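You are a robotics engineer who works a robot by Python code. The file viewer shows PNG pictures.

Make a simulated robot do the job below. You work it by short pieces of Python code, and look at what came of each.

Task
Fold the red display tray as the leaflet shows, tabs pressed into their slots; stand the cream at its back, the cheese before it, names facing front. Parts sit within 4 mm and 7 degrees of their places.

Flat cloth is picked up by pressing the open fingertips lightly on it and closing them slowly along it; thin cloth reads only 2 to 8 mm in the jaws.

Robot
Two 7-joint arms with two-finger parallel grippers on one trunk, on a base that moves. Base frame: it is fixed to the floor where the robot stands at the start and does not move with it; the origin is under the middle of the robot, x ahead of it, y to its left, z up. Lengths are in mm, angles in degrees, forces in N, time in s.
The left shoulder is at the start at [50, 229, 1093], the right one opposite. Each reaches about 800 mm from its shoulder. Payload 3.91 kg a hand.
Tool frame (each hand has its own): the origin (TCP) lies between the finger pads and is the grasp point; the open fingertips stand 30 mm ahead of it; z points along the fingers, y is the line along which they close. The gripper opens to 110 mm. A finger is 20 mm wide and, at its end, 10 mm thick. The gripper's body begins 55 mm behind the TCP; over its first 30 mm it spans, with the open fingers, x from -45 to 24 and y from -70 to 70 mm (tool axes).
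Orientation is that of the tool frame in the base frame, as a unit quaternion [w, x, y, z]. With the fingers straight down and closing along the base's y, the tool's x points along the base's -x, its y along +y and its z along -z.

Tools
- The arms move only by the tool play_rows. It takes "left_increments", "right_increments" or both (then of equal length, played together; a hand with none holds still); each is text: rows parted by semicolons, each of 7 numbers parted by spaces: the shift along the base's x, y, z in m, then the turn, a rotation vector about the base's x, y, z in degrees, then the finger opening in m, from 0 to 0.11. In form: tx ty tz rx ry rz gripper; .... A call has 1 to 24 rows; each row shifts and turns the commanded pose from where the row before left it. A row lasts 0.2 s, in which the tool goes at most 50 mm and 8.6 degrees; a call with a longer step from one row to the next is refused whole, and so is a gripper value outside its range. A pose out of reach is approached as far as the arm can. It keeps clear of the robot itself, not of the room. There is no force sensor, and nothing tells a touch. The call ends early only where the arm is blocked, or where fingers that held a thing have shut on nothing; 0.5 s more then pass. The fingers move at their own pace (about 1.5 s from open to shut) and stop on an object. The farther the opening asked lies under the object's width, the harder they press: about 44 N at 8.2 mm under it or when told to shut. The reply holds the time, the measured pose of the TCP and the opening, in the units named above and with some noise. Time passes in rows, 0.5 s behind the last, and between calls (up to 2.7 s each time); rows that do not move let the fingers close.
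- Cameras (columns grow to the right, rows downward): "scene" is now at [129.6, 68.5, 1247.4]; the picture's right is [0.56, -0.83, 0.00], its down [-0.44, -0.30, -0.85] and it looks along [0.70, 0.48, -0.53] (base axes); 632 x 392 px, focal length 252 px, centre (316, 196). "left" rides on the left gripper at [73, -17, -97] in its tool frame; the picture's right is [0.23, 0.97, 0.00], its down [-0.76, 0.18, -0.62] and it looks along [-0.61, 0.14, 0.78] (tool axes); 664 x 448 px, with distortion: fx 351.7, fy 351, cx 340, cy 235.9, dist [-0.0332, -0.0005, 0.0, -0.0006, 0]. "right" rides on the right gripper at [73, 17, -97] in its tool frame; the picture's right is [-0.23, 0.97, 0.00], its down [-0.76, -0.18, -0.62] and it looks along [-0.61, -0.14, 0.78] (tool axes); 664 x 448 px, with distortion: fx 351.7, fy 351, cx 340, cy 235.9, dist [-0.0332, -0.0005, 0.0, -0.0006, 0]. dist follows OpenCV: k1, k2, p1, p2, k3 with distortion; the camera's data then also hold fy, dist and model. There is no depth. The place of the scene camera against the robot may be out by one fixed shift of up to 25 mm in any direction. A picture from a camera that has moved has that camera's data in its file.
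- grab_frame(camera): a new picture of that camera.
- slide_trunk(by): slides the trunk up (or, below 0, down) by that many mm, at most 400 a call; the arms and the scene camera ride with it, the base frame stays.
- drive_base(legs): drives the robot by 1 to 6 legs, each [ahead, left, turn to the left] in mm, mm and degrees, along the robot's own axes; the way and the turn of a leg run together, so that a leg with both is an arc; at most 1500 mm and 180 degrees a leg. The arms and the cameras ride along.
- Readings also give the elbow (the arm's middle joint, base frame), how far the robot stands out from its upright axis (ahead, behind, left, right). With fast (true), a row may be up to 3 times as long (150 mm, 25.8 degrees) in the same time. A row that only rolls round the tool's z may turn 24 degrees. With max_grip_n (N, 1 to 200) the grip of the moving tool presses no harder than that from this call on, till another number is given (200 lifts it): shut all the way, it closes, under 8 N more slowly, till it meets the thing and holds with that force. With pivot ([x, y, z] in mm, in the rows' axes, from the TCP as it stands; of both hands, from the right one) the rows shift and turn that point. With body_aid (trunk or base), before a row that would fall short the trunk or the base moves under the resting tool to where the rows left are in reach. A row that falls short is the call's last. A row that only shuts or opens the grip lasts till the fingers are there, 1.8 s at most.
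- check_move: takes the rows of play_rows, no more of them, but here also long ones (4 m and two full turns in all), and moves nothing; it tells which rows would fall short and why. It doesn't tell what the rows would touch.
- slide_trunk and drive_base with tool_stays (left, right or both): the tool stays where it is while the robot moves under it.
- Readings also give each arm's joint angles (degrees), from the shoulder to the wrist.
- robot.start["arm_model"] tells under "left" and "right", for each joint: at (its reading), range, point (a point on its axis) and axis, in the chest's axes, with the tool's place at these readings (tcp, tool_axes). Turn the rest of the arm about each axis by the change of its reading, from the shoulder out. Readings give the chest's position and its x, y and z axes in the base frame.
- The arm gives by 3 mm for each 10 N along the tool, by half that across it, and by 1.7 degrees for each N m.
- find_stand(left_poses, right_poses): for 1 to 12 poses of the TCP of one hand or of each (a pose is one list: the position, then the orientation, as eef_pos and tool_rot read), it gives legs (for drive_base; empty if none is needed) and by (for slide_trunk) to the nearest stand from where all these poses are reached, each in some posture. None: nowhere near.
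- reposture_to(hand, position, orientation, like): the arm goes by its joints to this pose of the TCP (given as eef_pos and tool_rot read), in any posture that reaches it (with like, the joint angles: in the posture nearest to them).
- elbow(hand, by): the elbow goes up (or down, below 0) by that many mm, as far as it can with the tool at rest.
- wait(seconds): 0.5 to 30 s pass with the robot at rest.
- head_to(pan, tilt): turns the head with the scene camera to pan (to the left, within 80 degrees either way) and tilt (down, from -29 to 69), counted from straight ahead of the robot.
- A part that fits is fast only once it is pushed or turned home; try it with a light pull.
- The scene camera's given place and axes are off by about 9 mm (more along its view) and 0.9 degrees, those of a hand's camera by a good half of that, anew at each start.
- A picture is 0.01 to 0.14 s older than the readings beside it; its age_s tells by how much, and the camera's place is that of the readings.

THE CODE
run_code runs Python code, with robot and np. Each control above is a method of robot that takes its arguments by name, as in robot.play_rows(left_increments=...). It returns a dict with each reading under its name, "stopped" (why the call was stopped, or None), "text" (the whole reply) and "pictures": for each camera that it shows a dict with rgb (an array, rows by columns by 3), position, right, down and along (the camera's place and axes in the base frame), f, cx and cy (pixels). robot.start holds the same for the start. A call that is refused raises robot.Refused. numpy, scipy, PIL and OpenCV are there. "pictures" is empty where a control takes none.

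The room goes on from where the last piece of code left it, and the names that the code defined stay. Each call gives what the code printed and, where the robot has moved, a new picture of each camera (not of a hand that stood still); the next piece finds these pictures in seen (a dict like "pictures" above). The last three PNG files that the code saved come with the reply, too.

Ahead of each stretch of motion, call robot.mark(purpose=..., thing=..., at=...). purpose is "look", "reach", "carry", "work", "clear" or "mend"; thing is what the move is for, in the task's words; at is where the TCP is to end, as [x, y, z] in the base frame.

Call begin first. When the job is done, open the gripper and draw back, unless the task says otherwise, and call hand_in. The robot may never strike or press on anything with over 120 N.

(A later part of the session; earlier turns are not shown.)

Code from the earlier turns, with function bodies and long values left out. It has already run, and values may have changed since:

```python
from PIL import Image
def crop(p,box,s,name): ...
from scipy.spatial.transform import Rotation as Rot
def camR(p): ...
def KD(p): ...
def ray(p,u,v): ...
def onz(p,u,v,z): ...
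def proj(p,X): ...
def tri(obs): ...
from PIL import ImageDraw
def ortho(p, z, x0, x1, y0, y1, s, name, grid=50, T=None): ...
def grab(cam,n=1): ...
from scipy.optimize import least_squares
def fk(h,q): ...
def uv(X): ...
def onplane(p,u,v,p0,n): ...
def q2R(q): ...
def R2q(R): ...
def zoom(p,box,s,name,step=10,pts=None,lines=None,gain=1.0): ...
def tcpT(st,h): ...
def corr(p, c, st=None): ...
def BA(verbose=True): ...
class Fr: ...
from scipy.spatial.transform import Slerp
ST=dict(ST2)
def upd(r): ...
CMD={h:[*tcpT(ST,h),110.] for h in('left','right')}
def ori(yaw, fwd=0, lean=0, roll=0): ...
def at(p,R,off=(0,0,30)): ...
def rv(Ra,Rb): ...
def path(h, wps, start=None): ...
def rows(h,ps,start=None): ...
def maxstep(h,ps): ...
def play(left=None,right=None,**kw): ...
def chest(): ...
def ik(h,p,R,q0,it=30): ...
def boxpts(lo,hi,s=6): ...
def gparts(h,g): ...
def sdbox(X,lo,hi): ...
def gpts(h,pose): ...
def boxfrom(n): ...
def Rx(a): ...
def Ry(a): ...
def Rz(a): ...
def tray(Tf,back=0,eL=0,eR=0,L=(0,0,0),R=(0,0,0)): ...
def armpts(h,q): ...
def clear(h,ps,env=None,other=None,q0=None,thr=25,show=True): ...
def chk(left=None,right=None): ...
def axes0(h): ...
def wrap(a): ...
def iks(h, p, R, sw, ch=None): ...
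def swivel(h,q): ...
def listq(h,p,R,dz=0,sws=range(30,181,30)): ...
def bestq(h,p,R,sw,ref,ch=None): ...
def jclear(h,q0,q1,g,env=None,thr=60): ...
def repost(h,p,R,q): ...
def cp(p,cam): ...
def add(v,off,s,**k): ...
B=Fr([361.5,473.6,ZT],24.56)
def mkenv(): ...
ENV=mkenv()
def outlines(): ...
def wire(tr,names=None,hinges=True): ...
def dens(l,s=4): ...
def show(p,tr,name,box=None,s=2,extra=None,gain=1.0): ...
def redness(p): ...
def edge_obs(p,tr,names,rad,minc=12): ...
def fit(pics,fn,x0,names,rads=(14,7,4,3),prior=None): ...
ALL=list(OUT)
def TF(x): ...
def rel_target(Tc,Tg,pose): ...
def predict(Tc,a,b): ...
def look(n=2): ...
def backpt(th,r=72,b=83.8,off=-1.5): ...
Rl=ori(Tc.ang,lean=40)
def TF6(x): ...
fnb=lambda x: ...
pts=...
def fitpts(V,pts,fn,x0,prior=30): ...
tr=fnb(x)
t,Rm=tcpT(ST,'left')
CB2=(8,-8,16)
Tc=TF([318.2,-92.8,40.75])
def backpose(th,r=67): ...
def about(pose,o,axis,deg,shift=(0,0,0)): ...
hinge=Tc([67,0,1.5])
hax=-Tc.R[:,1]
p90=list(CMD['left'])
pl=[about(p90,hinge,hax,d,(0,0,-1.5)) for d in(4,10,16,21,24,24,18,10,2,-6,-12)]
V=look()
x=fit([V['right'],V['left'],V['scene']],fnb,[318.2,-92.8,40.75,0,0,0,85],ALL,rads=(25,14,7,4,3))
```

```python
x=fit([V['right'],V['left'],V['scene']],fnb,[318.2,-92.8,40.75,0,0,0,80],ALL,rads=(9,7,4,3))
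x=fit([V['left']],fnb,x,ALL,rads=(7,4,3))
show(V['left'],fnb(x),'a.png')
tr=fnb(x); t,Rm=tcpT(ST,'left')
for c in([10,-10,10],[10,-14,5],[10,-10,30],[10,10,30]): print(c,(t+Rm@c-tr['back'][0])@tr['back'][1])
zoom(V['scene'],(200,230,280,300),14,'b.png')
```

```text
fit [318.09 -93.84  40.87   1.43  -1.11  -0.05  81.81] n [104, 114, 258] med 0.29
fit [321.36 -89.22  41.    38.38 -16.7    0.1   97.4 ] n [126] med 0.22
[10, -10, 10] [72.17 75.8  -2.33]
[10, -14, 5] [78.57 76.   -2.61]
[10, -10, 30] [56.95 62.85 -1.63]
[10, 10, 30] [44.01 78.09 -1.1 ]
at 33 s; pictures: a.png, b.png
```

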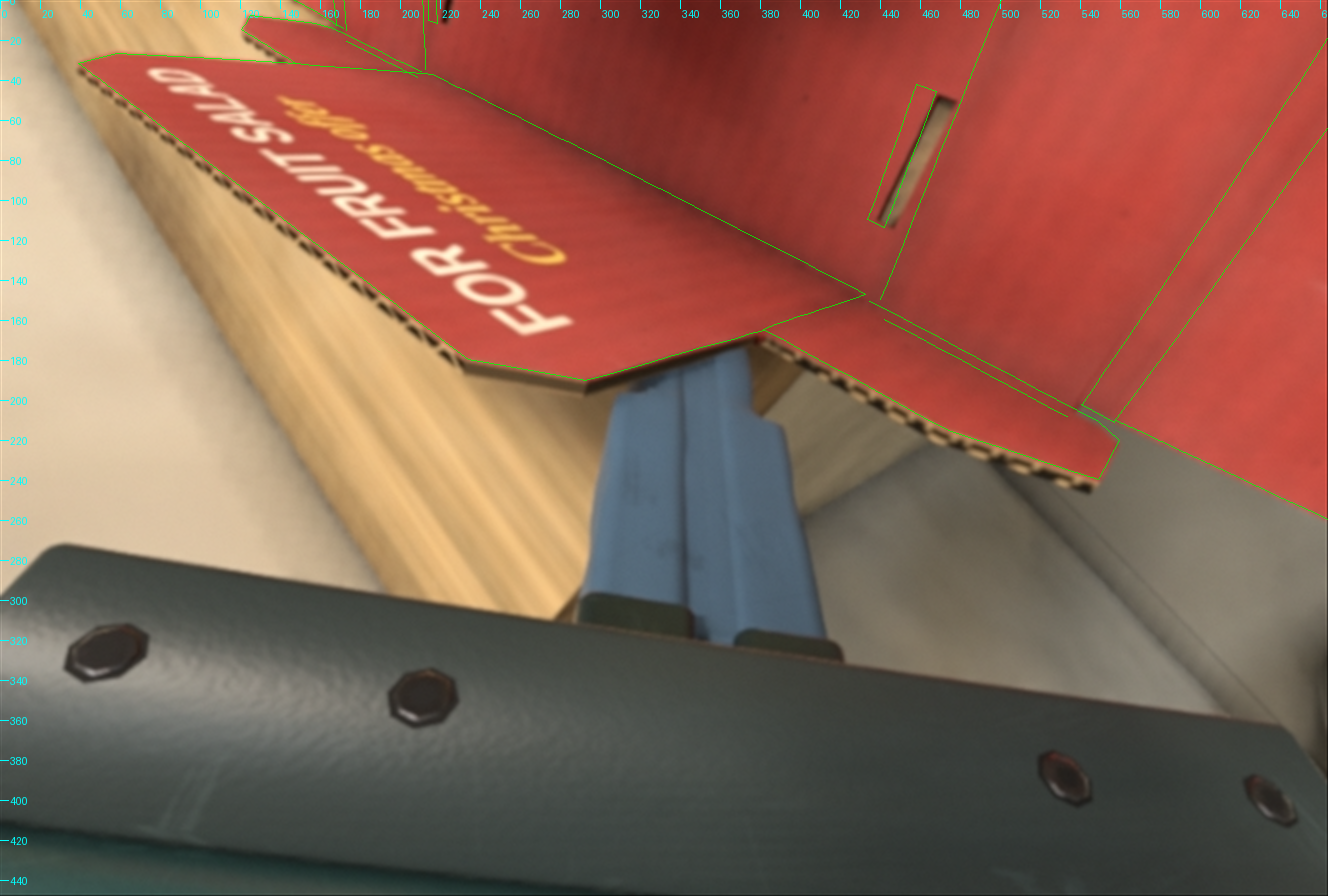

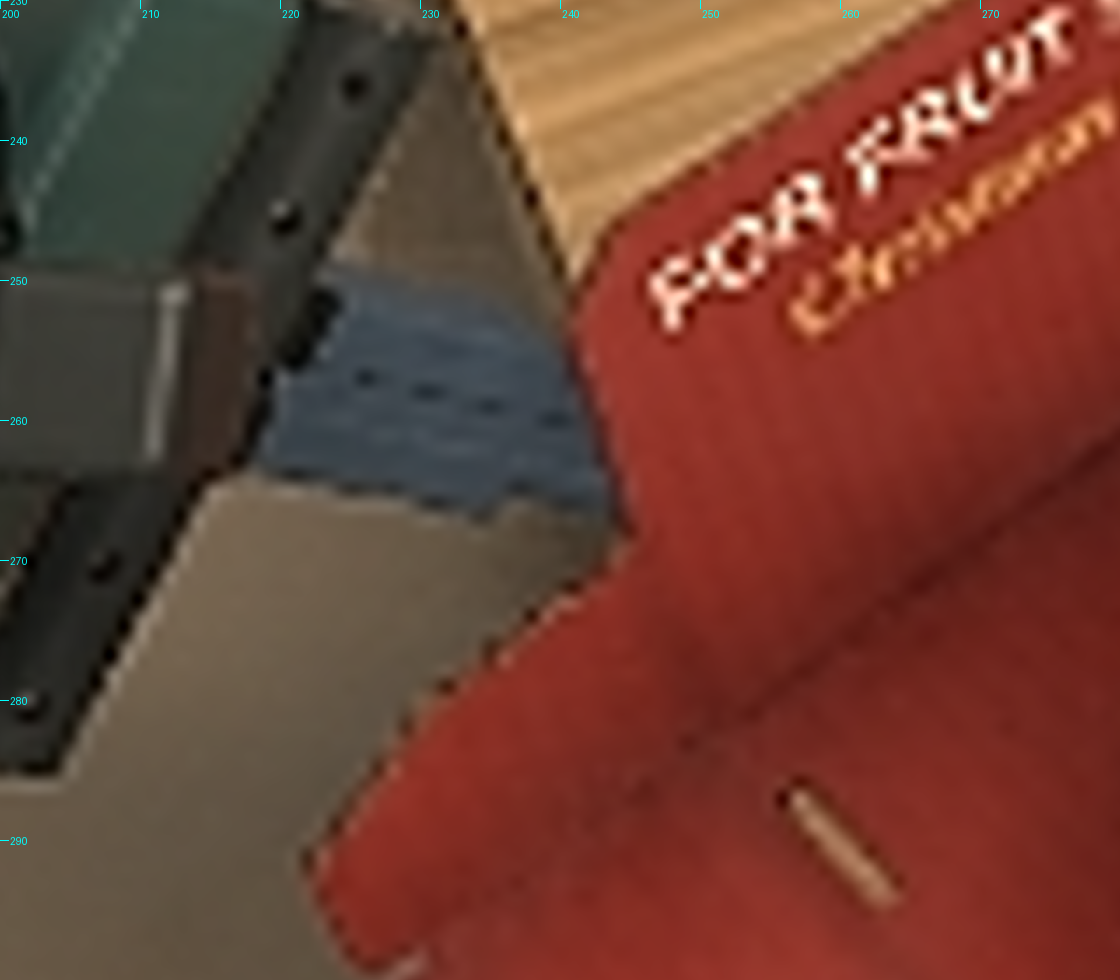

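```python
CC=(9.7,5,29.5)
def backpose2(th,d,lean=44,r=60):
    R=Rot.from_rotvec(np.radians(d)*hax).as_matrix()@ori(Tc.ang,lean=lean); return [at(backpt(th,r,74),R,CC),R,0]
pl=[backpose2(77,-13,42,54),backpose2(80,-12)]+[backpose2(t,d) for t,d in((88,-6),(97,0),(106,4),(115,8),(122,10),(126,11),(127,11),(127,11),(120,8),(108,3),(96,-2),(84,-8),(74,-14))]
Rl=ori(Tc.ang,lean=40,fwd=-8)
pl+=path('left',[(at(Tc([92,95,50]),Rl,CC),Rl,0,2),(at(Tc([88,132,20]),Rl,CC),Rl,0,3)],start=pl[-1])
clear('left',pl,thr=30)
r=play(left=pl)
V=look()
def TFf(x): return TF([x[0],x[1],x[2],0])
fn2=lambda x:tray(TFf(x),back=x[3])
for g in(78,86,94): x=fit([V['left'],V['scene']],fn2,[318.2,-92.8,40.75,g],ALL,rads=(10,7,4,3))
show(V['left'],fn2(x),'a.png');show(V['scene'],fn2(x),'c.png',box=(160,180,400,380),s=5)
```

```text
left steps [19.2  6. ] ikerr 0.3 q end [ 42.83  58.2  -61.55 102.84  84.47 -45.64  68.16] 
  near: {('body', 'other_body'): (28.4, 8)}
left tcp [671.1 696.8 886.1] err [-0.08 -1.71  0.54] [-0.06  0.1   0.19] gap 0.0 q [41.3, 57.5, -59.6, 103.2, 82.9, -46.5, 69.2] elbow(bench) [222.13 458.89 233.3 ]
right tcp [664.2 488.6 873.6] err [ 0.04 -0.31  3.02] [ 0.13 -0.11  0.01] gap 109.7 q [93.9, 13.3, -121.6, 91.4, -94.0, 51.3, -139.7] elbow(bench) [  73.11 -314.22  371.3 ]
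t 38.4 chest [199.8, 497.0, 1202.2] [("left joints allow a turn about the tool's z of", [240.0, -100.0])]
fit [318.12 -93.38  40.99  77.64] n [38, 194] med 0.23
fit [318.12 -93.39  40.99  84.72] n [36, 200] med 0.23
fit [318.1  -93.38  40.99  91.3 ] n [33, 186] med 0.22
at 38 s; pictures: scene, left, a.png, c.png
```

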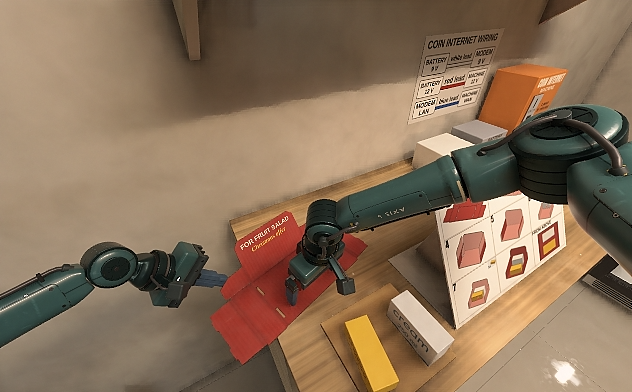

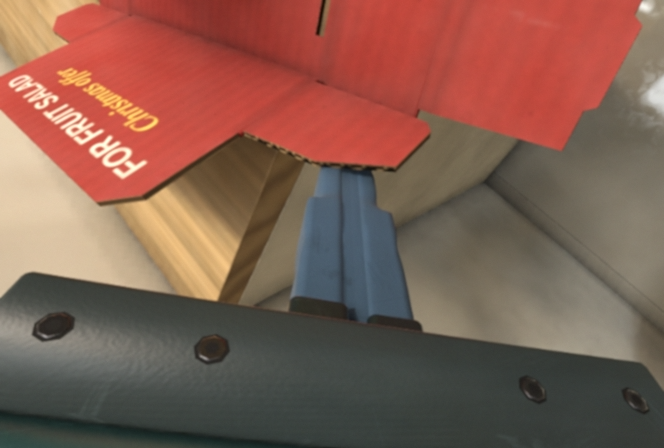

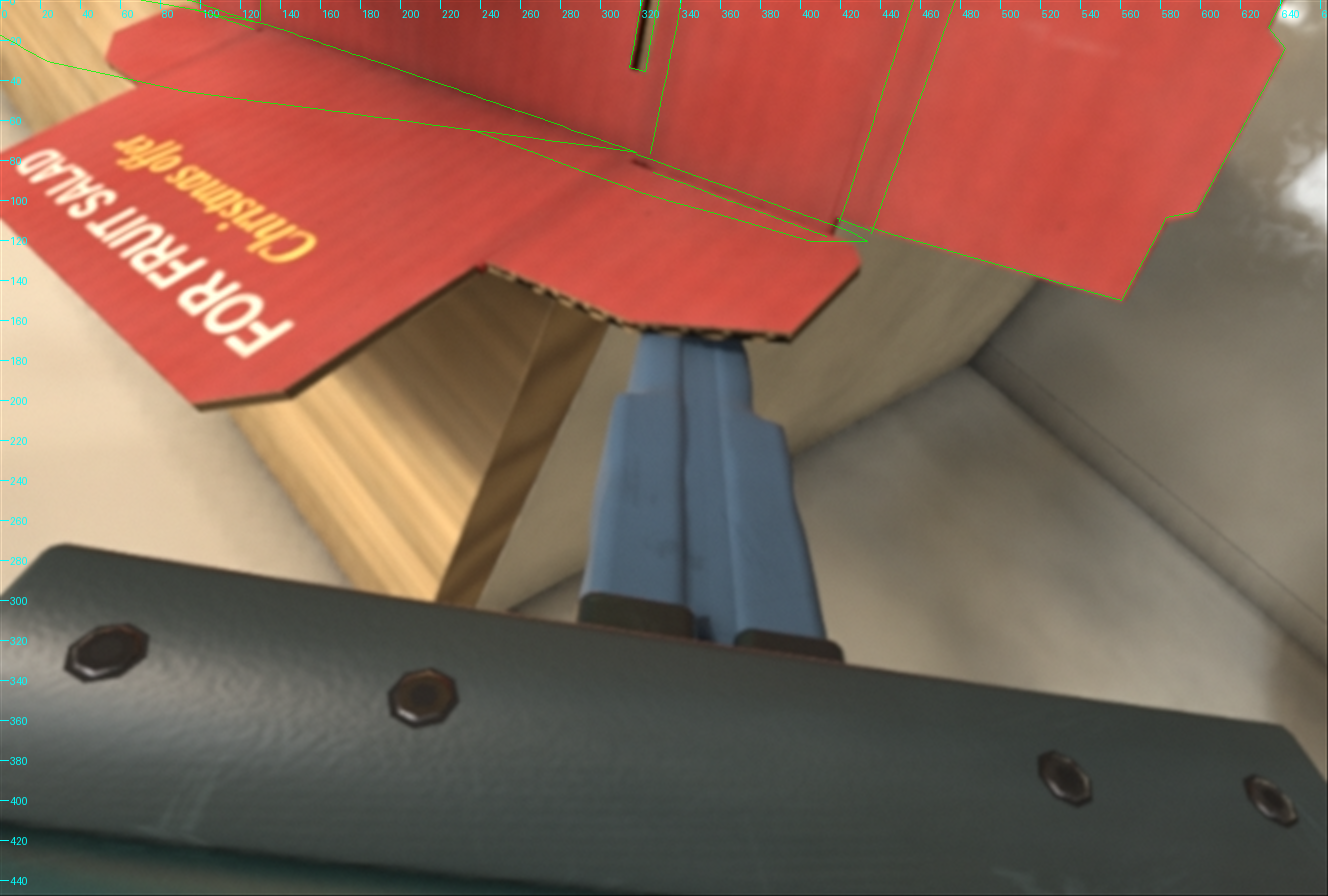

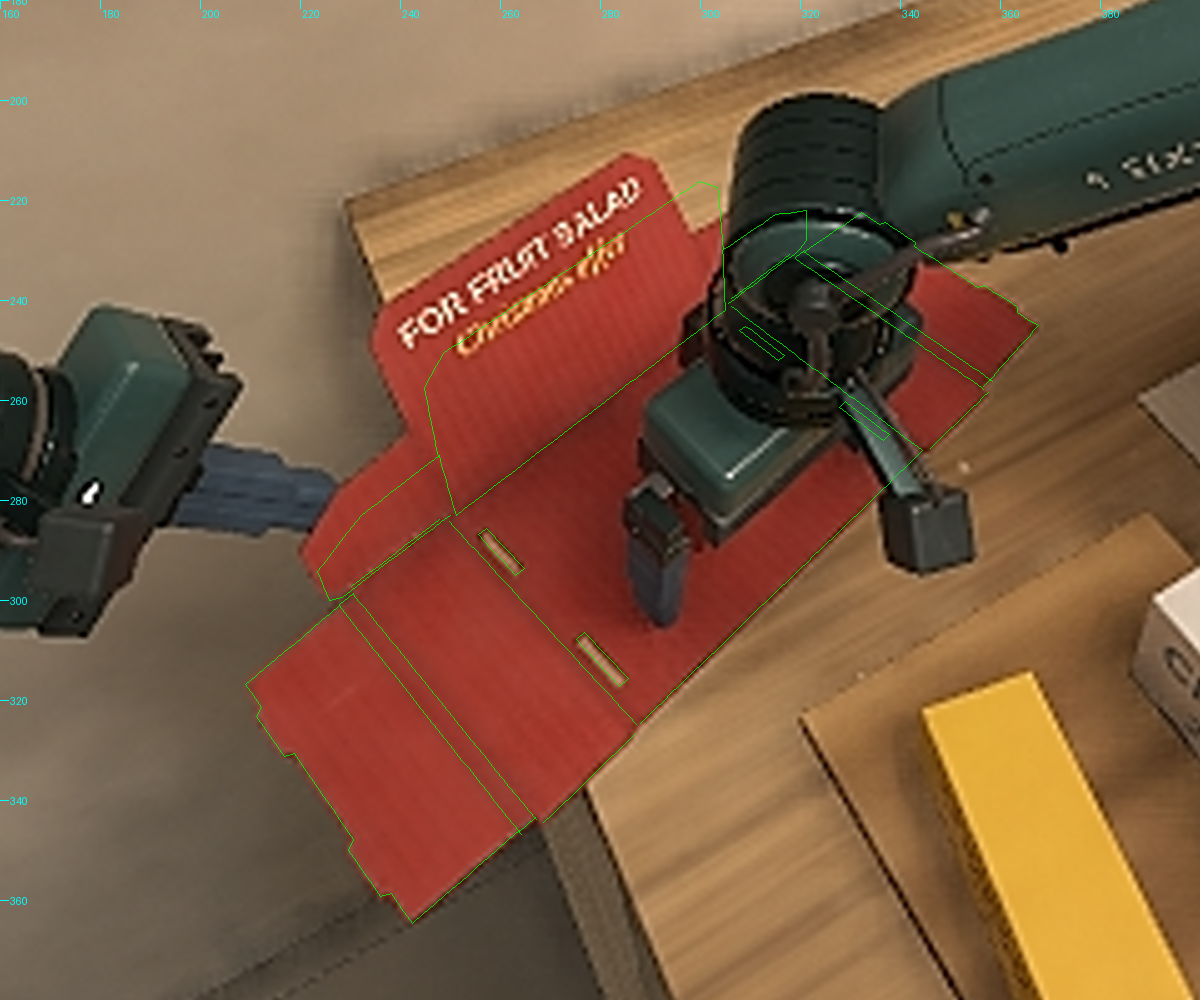

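```python
Tc=TF([318.1,-93.3,40.9])
fn3=lambda x:tray(Tc,back=x[0],eL=x[1])
x=fitpts(V,[('left','back',(46,85.4),(240,131)),('left','back',(91.5,83.3),(144,195)),('left','back',(103,71.7),(97,202)),('left','earL',(30,62),(394,166))],fn3,[60,0],prior=300)
x=fit([V['left'],V['scene']],fn3,x,['back','earL','earR'],rads=(7,4,3))
show(V['left'],fn3(x),'a.png')
tr=fn3(x); t,Rm=tcpT(ST,'left')
for c in([10,-10,10],[10,-14,5],[10,-10,30],[10,10,30],[10,0,15],[10,0,20]): print(c,(t+Rm@c-tr['earL'][0])@tr['earL'][1])
```

```text
[60.72  0.21] [ 1.8 -1.  -3.3  1.9 -0.9  1.   1.   0. ]
fit [61.17  0.31] n [88, 91] med 0.4
[10, -10, 10] [49.16 46.39  0.71]
[10, -14, 5] [55.07 46.52  3.16]
[10, -10, 30] [34.51 33.64 -4.08]
[10, 10, 30] [ 23.24  48.93 -10.32]
[10, 0, 15] [39.86 50.85 -3.61]
[10, 0, 20] [36.2  47.66 -4.81]
at 38 s; pictures: a.png
```

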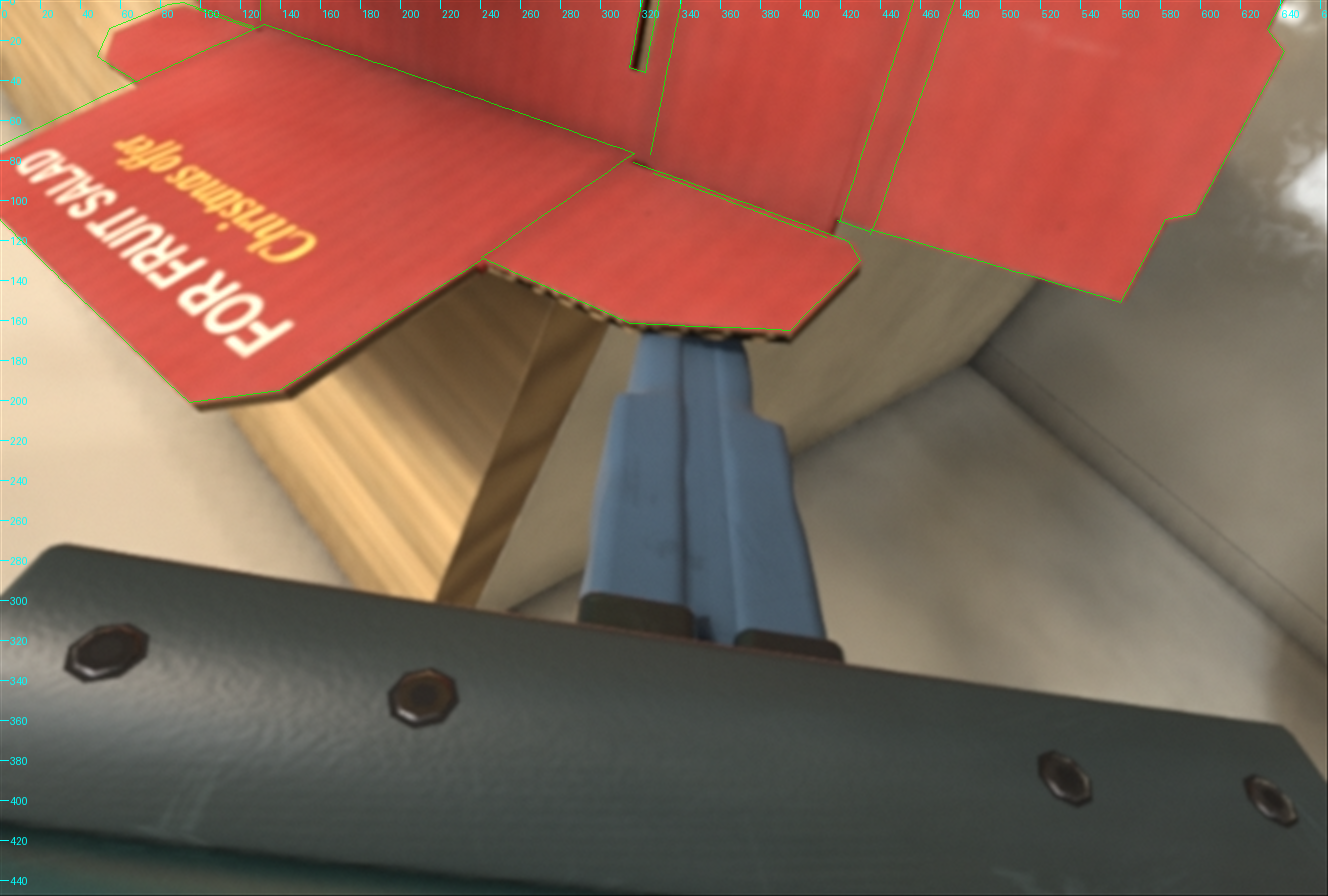

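```python
from scipy.optimize import minimize
import time
LK=[49,7,47.6]
SMP=np.array([(i,t) for i,l in enumerate(LK) for t in np.linspace(0,l,int(l*1.5)+1)]); LI=SMP[:,0].astype(int); LT=SMP[:,1]
def chain(th):
    a=np.cumsum(th); d=np.c_[np.cos(a),np.sin(a)]; H=np.vstack([[89,1.5],[89,1.5]+np.cumsum(d*np.array(LK)[:,None],0)]); return H[LI]+d[LI]*LT[:,None],H
def rbox(P_,c,hw,r):
    q=P_-c; d=np.abs(q)-(np.array(hw)-r); m=np.maximum(d,0); n=np.hypot(m[:,0],m[:,1]); ins=n==0
    g=m/np.maximum(n,1e-9)[:,None]; g[ins]=np.eye(2)[d[ins].argmax(1)]
    return n+np.minimum(d.max(1),0)-r,g*np.sign(q)
def fsd(P_):
    a,ga=rbox(P_,[5,45],[5,45],1.5); b,gb=rbox(P_,[7,57.5],[7,32.5],2.5); k=a<b; return np.where(k,a,b),np.where(k[:,None],ga,gb)
def frames(s):
    # s: inner pad tip corner (s,z), lean, gap
    l=np.radians(s[2]); up=np.array([np.sin(l),np.cos(l)]); out=np.array([np.cos(l),-np.sin(l)]); o=np.array(s[:2])
    return [(o,np.array([-out,up]).T,fsd),(o+out*s[3],np.array([out,up]).T,fsd),(np.zeros(2),np.eye(2),lambda P_:rbox(P_,[85.5,26],[1.4,21.5],.5)),(np.zeros(2),np.eye(2),lambda P_:rbox(P_,[100,-50],[200,50],.5))]
def sim(states,mu,alpha=.5,thy=0.1):
    th=np.zeros(3); tp=np.zeros(3); hist=[]; kc=8.; K=200.; prev=frames(states[0]); Nl=[None]*4
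    for s in states:
        fr=frames(s); P0,_=chain(th); loc0=[(P0-o)@R for o,R,_ in prev]
        def En(x):
            P_,H=chain(x); F=np.zeros_like(P_); e=0
            for j,(o,R,f) in enumerate(fr):
                q=(P_-o)@R; d,g=f(q); pen=np.maximum(1.4-d,0); e+=.5*kc*(pen@pen); G=-kc*pen[:,None]*g
                if Nl[j] is not None:
                    N,t=Nl[j]; sl=((q-loc0[j])*t).sum(1); rt=np.sqrt(sl*sl+.02**2); e+=mu*(N@rt); G=G+(mu*N*sl/rt)[:,None]*t
                F+=G@R.T
            ov=np.maximum(x-(tp/alpha+thy),0); e+=.5*K*((x-tp)@(x-tp)-alpha*ov@ov); gr=K*(x-tp-alpha*ov)
            for i in range(3):
                m=LI>=i; r_=P_[m]-H[i]; gr[i]+=(r_[:,0]*F[m,1]-r_[:,1]*F[m,0]).sum()
            return e,gr
        x=th.copy()
        for it in range(2):
            x=minimize(En,x,jac=True,method='L-BFGS-B',bounds=[(a-.06,a+.06) for a in x],options=dict(maxiter=25)).x
            P_,_=chain(x)
            for j,(o,R,f) in enumerate(fr):
                d,g=f((P_-o)@R); N=kc*np.maximum(1.4-d,0); Nl[j]=(N if Nl[j] is None else .5*N+.5*Nl[j][0],np.c_[-g[:,1],g[:,0]])
        th=x; tp=np.maximum(tp,alpha*(th-thy)); prev=fr; hist.append((s,th.copy(),[n[0].sum() for n in Nl]))
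    return hist
def interp_states(W,step=1.0):
    out=[]
    for a,b in zip(W,W[1:]):
        a=np.array(a,float);b=np.array(b,float); n=max(2,int(np.abs(b-a).max()/step)); out+=list(np.linspace(a,b,n,endpoint=False))
    return out+[np.array(W[-1],float)]*3
def drawsim(hs,name,n=9):
    I=Image.new('RGB',(170*n,135*len(hs)),'white'); d=ImageDraw.Draw(I)
    for r_,h in enumerate(hs):
        for c,i in enumerate(np.linspace(len(h)*.15,len(h)-1,n).astype(int)):
            s,th,N=h[i]; f=lambda p:(c*170+(p[0]-25)*.9,r_*135+128-p[1]*.9)
            for o,R,_ in frames(s)[:2]: d.polygon([f(o+R@p) for p in[(0,0),(10,0),(10,25),(14,25),(14,60),(0,60)]],outline='blue')
            d.line([f(p) for p in[(30,1.5),*chain(th)[1]]],fill='red',width=2); d.line([f((85.5,4)),f((85.5,47.5))],fill='green')
            d.text((c*170+2,r_*135),str(np.round(np.degrees(th)).astype(int))+' '+str(np.round(N).astype(int)),fill='black')
    I.save(name)
W=[(203,-15,25,10),(200,10,25,10),(186,35,25,20),(160,52,22,30),(130,58,20,40),(105,60,20,45),(80,62,22,45),(55,57,25,42),(54,45,20,40),(60,30,10,32),(72,18,3,19),(80.5,14,0,10)]
t0=time.time(); hs=[sim(interp_states(W),mu,*hl) for hl in((.5,.1),(.85,.9)) for mu in(.4,.7,1.1)]; print(time.time()-t0); drawsim(hs,'a.png')
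```

```text
19.973454236984253
at 38 s; pictures: a.png
```

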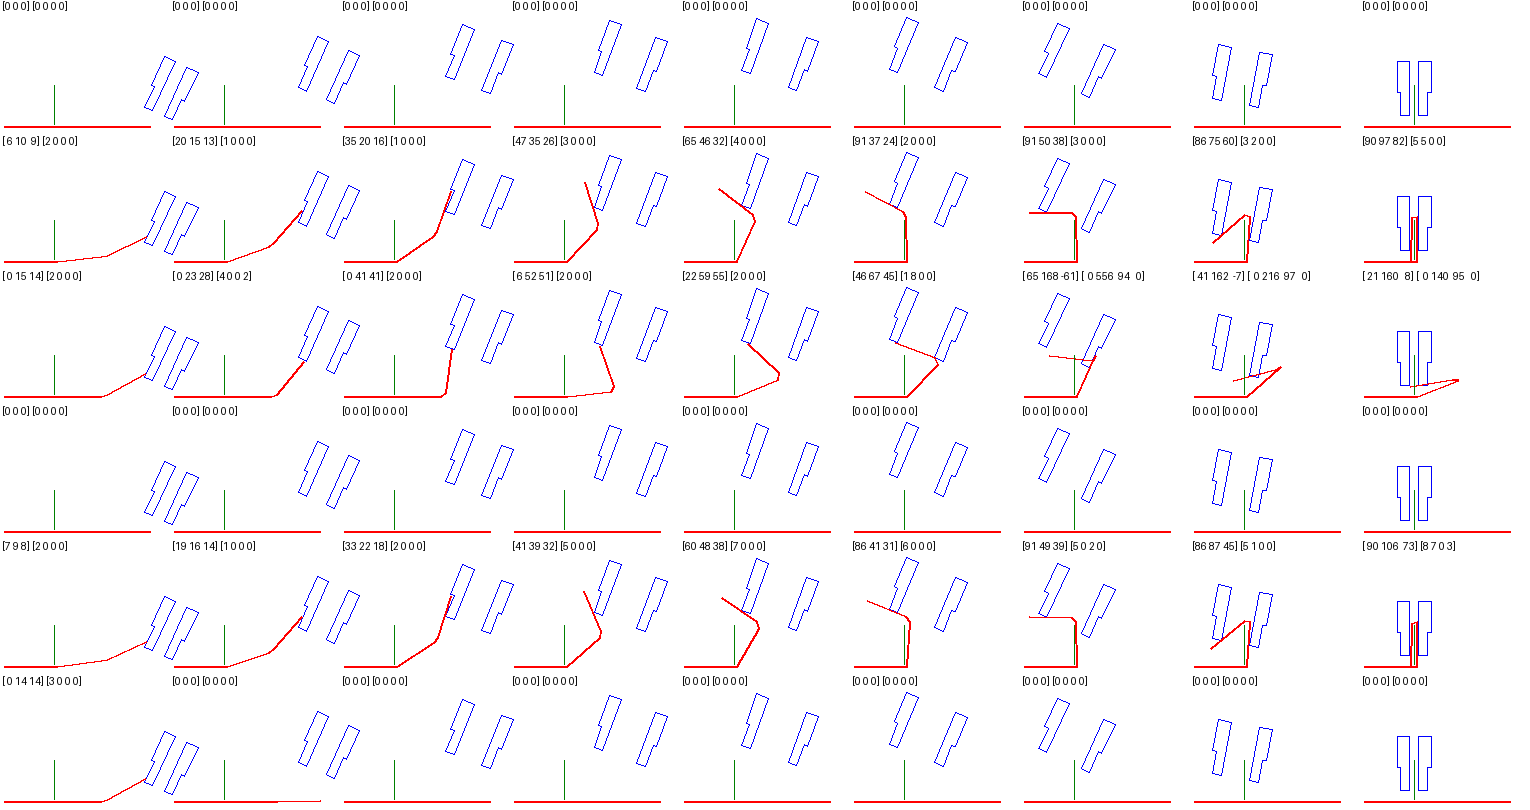

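```python
def st_edge(th,lam,h,g):
    # flap's edge touches the back of the inner finger h above its tip
    e=chain(np.radians(th))[1][-1]; l=np.radians(lam); up=np.array([np.sin(l),np.cos(l)]); out=np.array([np.cos(l),-np.sin(l)])
    return (*(e+out*((14 if h>25 else 10)+1.4)-up*h),lam,g)
def st_tip(th,lam,r,g):
    # the inner finger's outer tip corner touches the inner flap r from its crease
    H=chain(np.radians(th))[1]; a=np.radians(sum(th)); d=np.array([np.cos(a),np.sin(a)]); n=np.array([d[1],-d[0]]); l=np.radians(lam)
    return (*(H[2]+d*r+n*1.0+np.array([np.cos(l),-np.sin(l)])*10),lam,g)
def WP(lam0,h):
    s0=st_edge((0,0,0),lam0,h,5)
    return [(s0[0]+1,s0[1]-2,lam0,5),st_edge((8,4.5,4),lam0,h,5),st_edge((17,9,8),lam0,h,10),st_edge((26,14,12),lam0-5,h,15),st_edge((38,17,14),20,h,25),st_tip((55,20,15),18,12,35),st_tip((75,25,17),18,12,45),(88,64,20,48),(70,61,24,48),(57,56,26,43),(56,45,20,39),(61,31,10,31),(72,20,3,19),(80.5,16,0,10)]
print(np.array(WP(38,33)))
hs=[sim(interp_states(WP(38,33)),mu,*hl) for hl in((.5,.1),(.85,.9)) for mu in(.3,.7,1.2)]; drawsim(hs,'a.png')
hs=[sim(interp_states(WP(30,22)),mu,*hl) for hl in((.5,.1),(.85,.9)) for mu in(.3,.7,1.2)]; drawsim(hs,'b.png')
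```

```text
[[185.42 -35.99  38.     5.  ]
 [181.82 -12.13  38.     5.  ]
 [173.43  10.03  38.    10.  ]
 [162.65  28.93  33.    15.  ]
 [151.87  45.56  20.    25.  ]
 [129.43  57.31  18.    35.  ]
 [105.42  63.78  18.    45.  ]
 [ 88.    64.    20.    48.  ]
 [ 70.    61.    24.    48.  ]
 [ 57.    56.    26.    43.  ]
 [ 56.    45.    20.    39.  ]
 [ 61.    31.    10.    31.  ]
 [ 72.    20.     3.    19.  ]
 [ 80.5   16.     0.    10.  ]]
at 38 s; pictures: a.png, b.png
```

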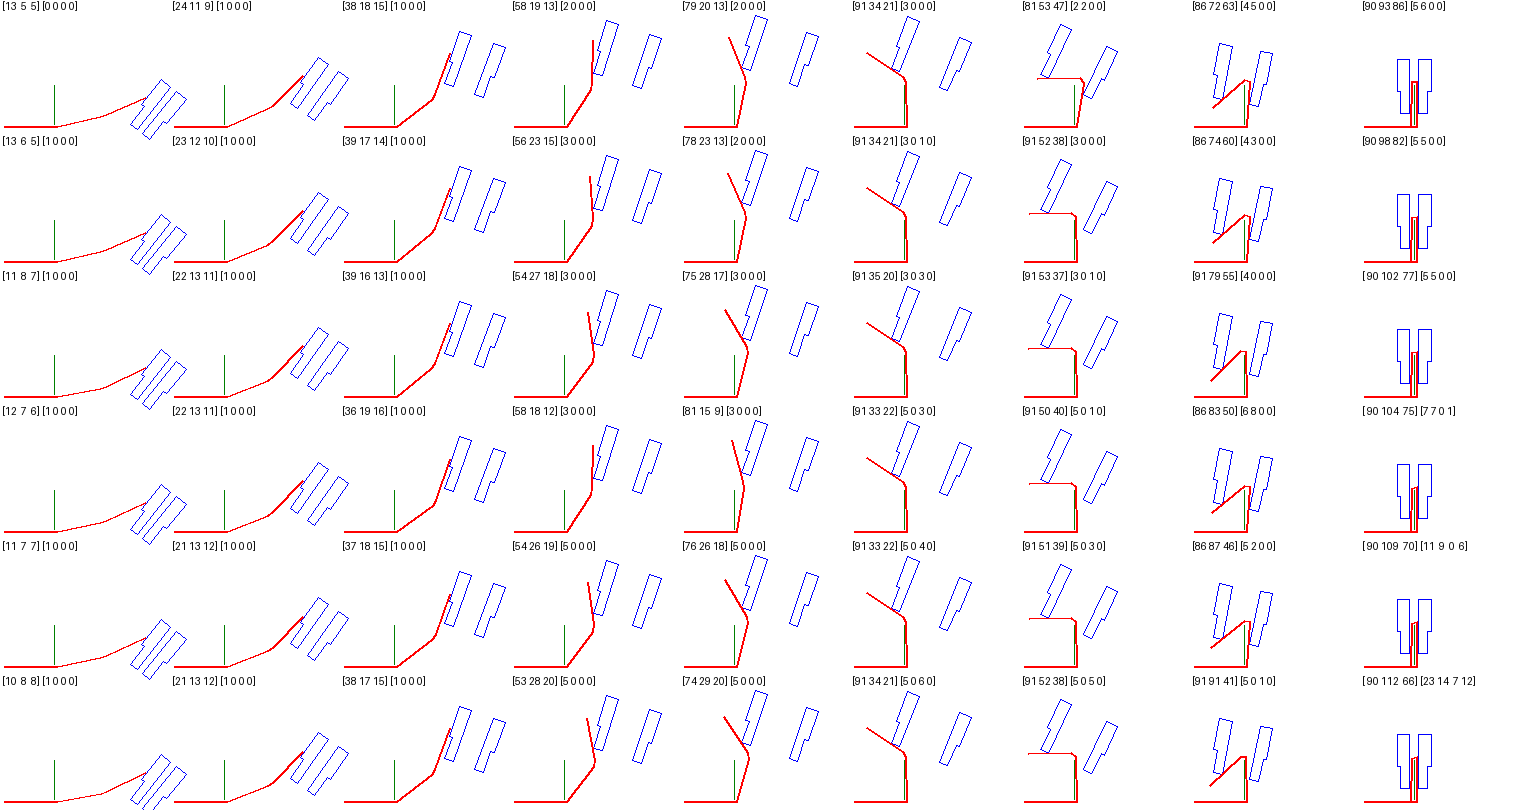

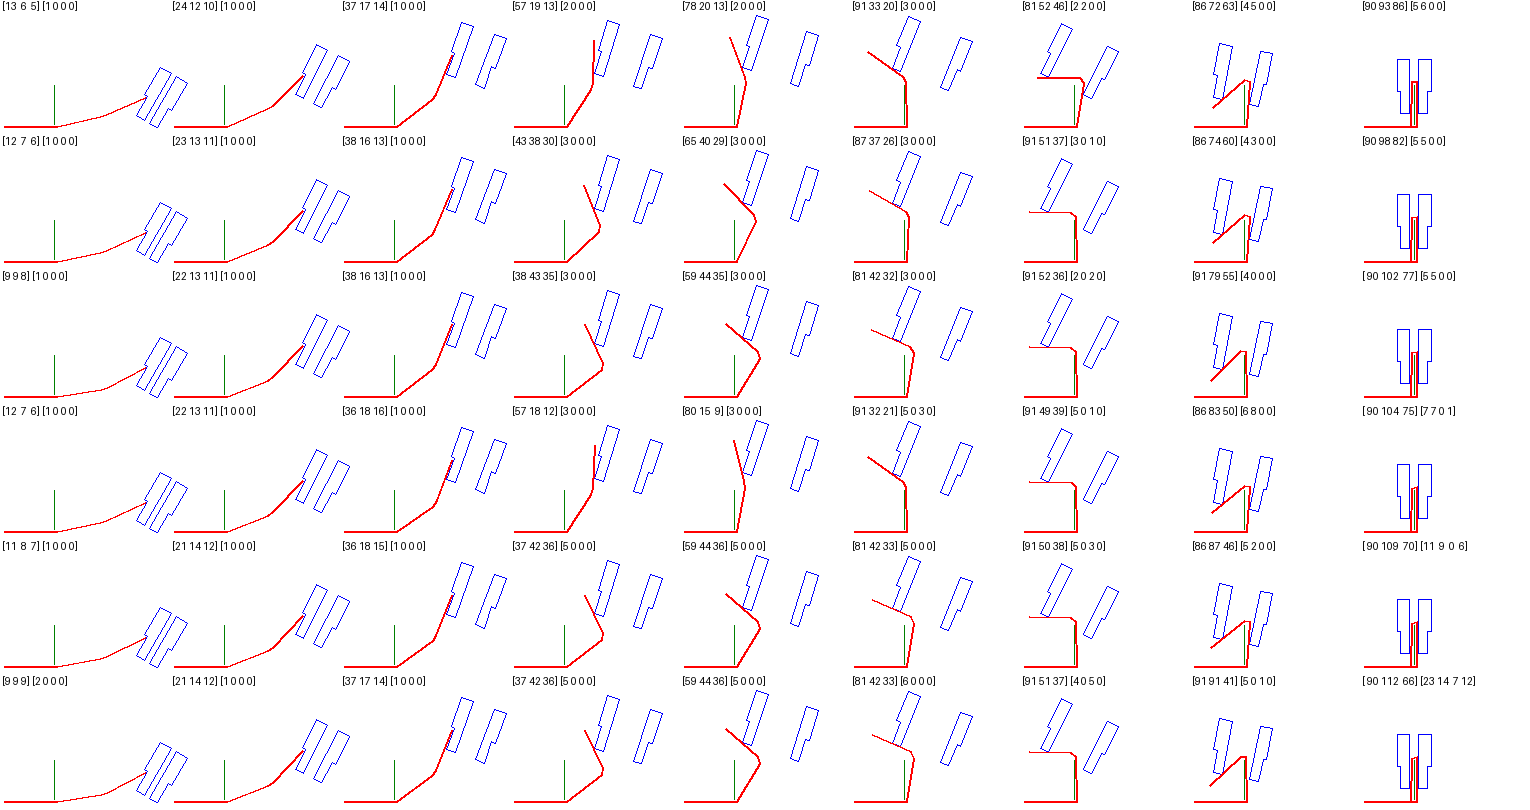

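```python
def pinch(Tf,th,back=0,g=0,lean=33):
    Rr=Tf.R@Ry(-(th-90))@ori(0,lean=lean,roll=90)
    return [at(Tf(np.array([67,32,1.5])+Ry(-th)@[56,0,0]),Rr,(0,0,30+back)),Rr,g]
pre=pinch(Tc,61,78,36); gr=pinch(Tc,61,0,30)
Rm_=Slerp([0,1],Rot.from_matrix([CMD['left'][1],pre[1]]))
pl=path('left',[(at(Tc([118,140,58]),Rm_(.35).as_matrix()),Rm_(.35).as_matrix(),5,4),(at(Tc([126,112,100]),Rm_(.7).as_matrix()),Rm_(.7).as_matrix(),30,4),(*pre,4),(*gr,6)])
E={**ENV,**tray(Tc,back=61)}
ql=clear('left',pl,env=E,thr=20); chk(pl)
Tw=Fr(B([335,0,0]),30)
pl2=[pinch(Tc,t) for t in(61,70,80,87)]+[pinch(Tw,87)]
ql=clear('left',pl2,q0=ql[-1],thr=30)
def sidepose(Tf,st,sgn,a=25,fwd=0):
    # sgn +1 left wall, -1 right wall
    s,z,lam,g=st; R=Tf.R@ori(0,fwd=fwd,lean=sgn*lam)
    return [at(Tf([a,sgn*s,z]),R,(0,-sgn*g/2,30)),R,g]
def rolled(Tf,rho):
    F=Fr(Tf.o,Tf.ang); Rr=Rot.from_rotvec(-np.radians(rho)*B.R[:,0]).as_matrix(); F.o=Rr@(Tf.o-B.o)+B.o; F.R=Rr@Tf.R; return F
o,Re,lo,hi=ENV['leaf']
for st,rho in zip(WP(36,30),[16,12,8,4,0]+[0]*9):
    p=sidepose(rolled(Tw,rho),st,-1); out=[]
    for sw in(110,120,130):
        try: q=bestq('right',p[0],p[1],sw,ST['right_joint angles']); out.append(round(sdbox((armpts('right',q)-o)@Re,lo,hi).min()))
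        except ValueError: out.append(None)
    print(np.round(st),rho,out,np.round(q),B.inv(p[0]+p[1][:,2]*30))
```

```text
left steps [18.4  6.4] ikerr 0.3 q end [ 53.99  35.72 -58.01  76.02  97.08 -67.72 -16.35] 
  near: {('finger', 'earL'): (4.2, 0), ('finger', 'back'): (10.5, 14), ('body', 'back'): (15.9, 17)}
every row is in reach
left steps [101.9  73.7] ikerr 0.1 q end [ 55.51  52.27 -65.09  97.36  84.77 -59.46 -23.39] 
  near: {('body', 'other_body'): (19.3, 3), ('body', 'other_wrist'): (23.1, 3)}
[188. -34.  36.   5.] 16 [51, 54, 58] [  85.   -2. -132.   26.  -33.   74.  167.] [ 377.94 -189.7    17.68]
[185. -10.  36.   5.] 12 [48, 51, 55] [  85.   -1. -132.   26.  -29.   75.  165.] [ 377.6  -182.     26.99]
[176.  12.  36.  10.] 8 [45, 48, 51] [  85.   -1. -132.   25.  -24.   76.  163.] [ 377.   -174.29   33.84]
[165.  31.  31.  15.] 4 [46, 50, 56] [  88.    0. -131.   31.  -26.   73.  166.] [ 376.18 -166.41   39.18]
[153.  48.  20.  25.] 0 [59, 67, 75] [  92.    1. -131.   41.  147.  -67.   -6.] [ 375.5  -161.53   44.11]
[129.  57.  18.  35.] 0 [73, 83, 92] [  95.    0. -131.   46.  144.  -65.   -1.] [ 373.74 -143.04   51.9 ]
[105.  64.  18.  45.] 0 [83, 94, 104] [  96.   -1. -131.   48.  144.  -64.    1.] [ 371.91 -123.88   56.83]
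[88 64 20 48] 0 [86, 97, 108] [  96.   -1. -131.   49.  146.  -63.    1.] [ 370.37 -107.68   55.79]
[70 61 24 48] 0 [86, 95, 106] [  95.   -2. -131.   48.  150.  -62.   -1.] [368.6  -89.14  51.24]
[57 56 26 43] 0 [89, 97, 108] [  94.   -3. -131.   48.  152.  -61.   -2.] [367.12 -73.61  46.58]
[56 45 20 39] 0 [101, 111, 121] [  94.   -5. -131.   50.  145.  -60.    5.] [366.93 -71.62  38.33]
[61 31 10 31] 0 [119, 129, 142] [  95.   -8. -131.   51.  -47.   60. -166.] [367.12 -73.55  28.31]
[72 20  3 19] 0 [130, 140, 152] [  94.  -10. -131.   51.  -55.   61. -160.] [367.61 -78.75  19.5 ]
[80. 16.  0. 10.] 0 [133, 144, 156] [  94.  -11. -131.   50.  -58.   62. -157.] [367.99 -82.74  16.  ]
at 38 s; pictures: scene
```

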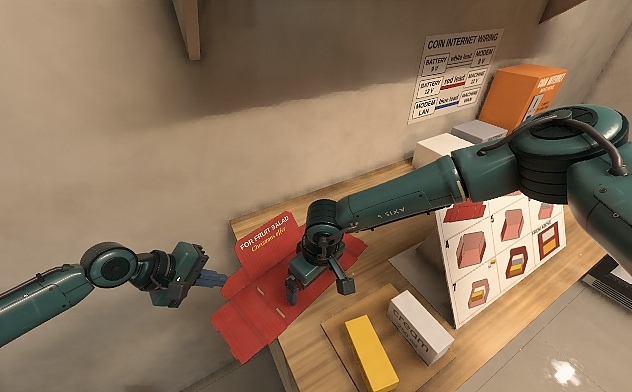

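```python
robot.mark(purpose='reach',thing='back of the red display tray',at=[float(v) for v in gr[0]])
r=play(left=pl[:12])
V=look()
x=fit([V['left'],V['scene']],fn3,[61,0],['back','earL','earR'],rads=(10,7,4,3))
x=fit([V['scene']],fn3,x,['back','earL','earR'],rads=(10,7,4,3))
show(V['left'],fn3(x),'a.png')
```

```text
left tcp [733.2 679.2 969.7] err [-1.29 -0.8  -1.  ] [0.05 0.01 0.28] gap 34.3 q [56.9, 43.0, -54.3, 80.2, 101.5, -74.3, -15.7] elbow(bench) [274.72 380.76 242.8 ]
right tcp [664.2 488.7 873.6] err [ 0.04 -0.21  3.02] [ 0.13 -0.11  0.01] gap 109.7 q [93.9, 13.3, -121.6, 91.4, -94.0, 51.3, -139.6] elbow(bench) [  73.11 -314.22  371.3 ]
t 41.2 chest [199.8, 497.1, 1202.2] [("left joints allow a turn about the tool's z of", [150.0, -190.0])]
fit [62.33 -0.06] n [56, 91] med 0.35
fit [60.69  1.46] n [92] med 0.14
at 41 s; pictures: scene, left, a.png
```

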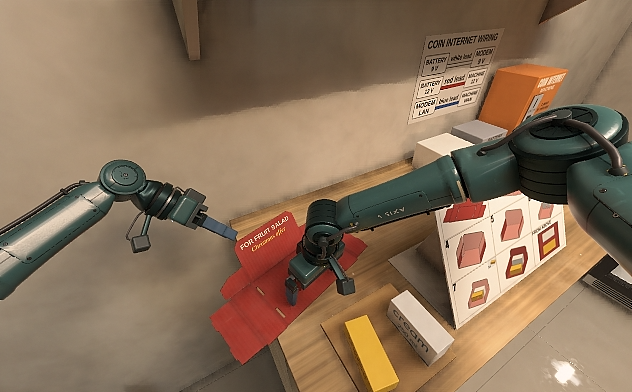

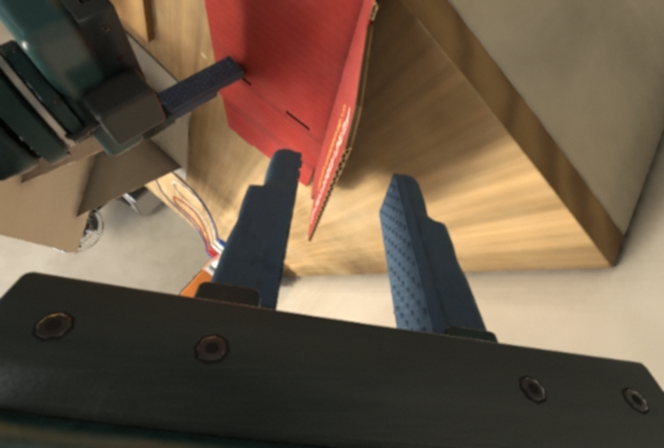

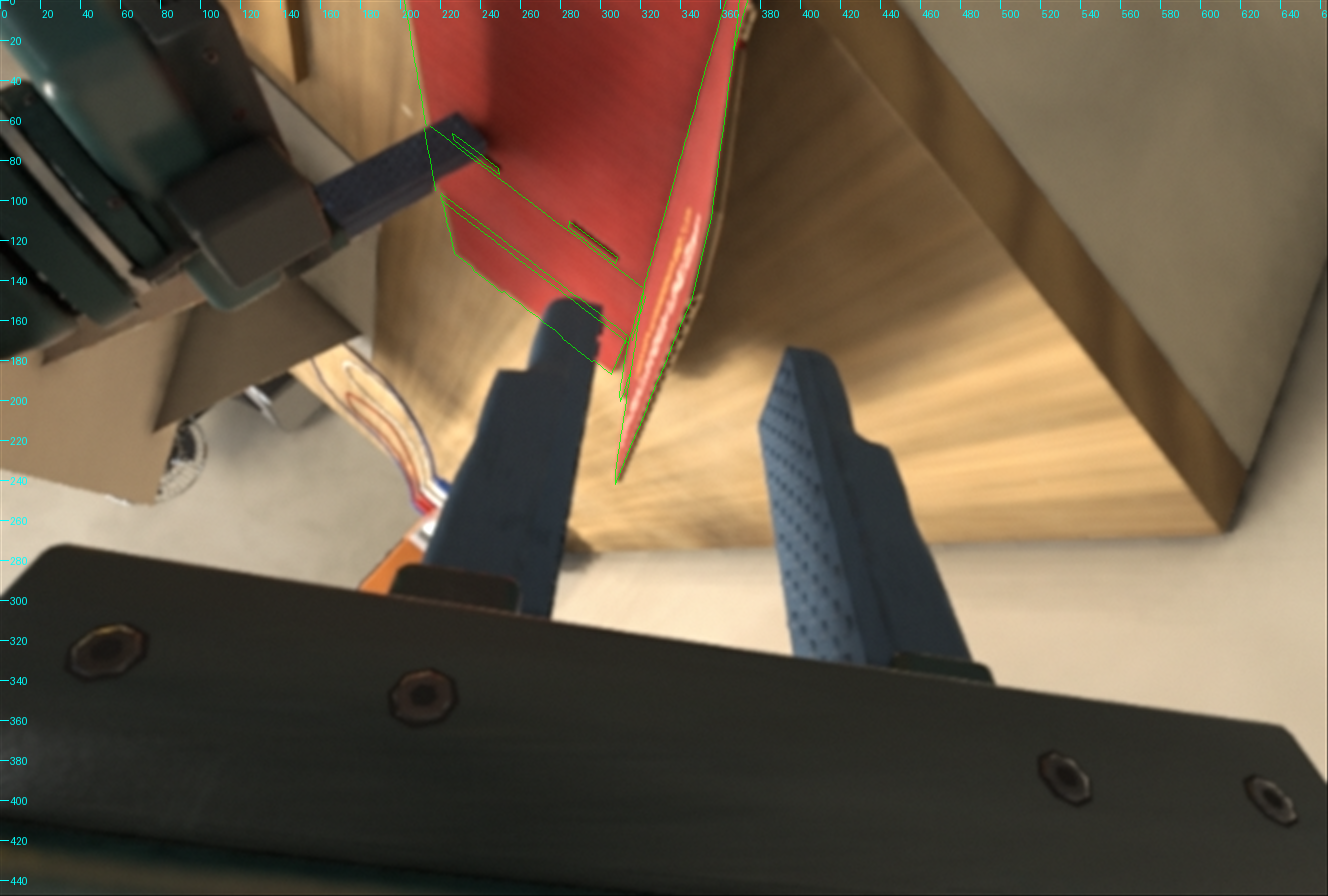

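```python
gr=pinch(Tc,61,0,18)
pl=path('left',[(*gr,6)])+[pinch(Tc,61,0,0)]
r=play(left=pl)
if 0.1<ST['left_finger_gap']<6 or True:
    robot.mark(purpose='work',thing='back of the red display tray',at=[float(v) for v in pinch(Tc,87)[0]])
    r=play(left=[pinch(Tc,t) for t in(64,70,77,83,87)])
V=look()
x=fit([V['left'],V['scene'],V['right']],fn2,[318.1,-93.3,40.9,87],ALL,rads=(10,7,4,3))
show(V['left'],fn2(x),'a.png');show(V['scene'],fn2(x),'c.png',box=(160,180,400,380),s=5)
```

```text
left tcp [738.2 626.8 914.5] err [-0.13 -0.33  1.02] [ 0.24 -0.16  0.07] gap 2.0 q [54.5, 35.8, -58.9, 76.5, 97.0, -67.2, -15.7] elbow(bench) [270.05 344.09 218.9 ]
right tcp [664.2 488.7 873.6] err [ 0.04 -0.21  3.02] [-0.02 -0.04  0.  ] gap 109.7 q [93.9, 13.3, -121.6, 91.4, -94.0, 51.3, -139.6] elbow(bench) [  73.11 -314.22  371.3 ]
t 43.7 chest [199.9, 497.1, 1202.1] [("left joints allow a turn about the tool's z of", [150.0, -190.0])]
left tcp [711.4 603.2 925. ] err [-0.4  -0.94  1.45] [ 0.29 -0.15  0.03] gap 2.0 q [56.2, 40.3, -67.2, 100.5, 65.0, -60.9, 5.5] elbow(bench) [270.89 364.92 230.1 ]
right tcp [664.3 488.9 873.7] err [ 0.14 -0.01  3.12] [ 0.12 -0.11  0.11] gap 109.7 q [93.9, 13.2, -121.6, 91.4, -94.0, 51.2, -139.8] elbow(bench) [  73.11 -314.22  371.3 ]
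t 45.1 chest [199.8, 497.0, 1202.2] [("left joints allow a turn about the tool's z of", [180.0, -210.0])]
fit [316.99 -93.46  41.19  86.48] n [78, 238, 101] med 0.52
at 45 s; pictures: scene, left, a.png, c.png
```

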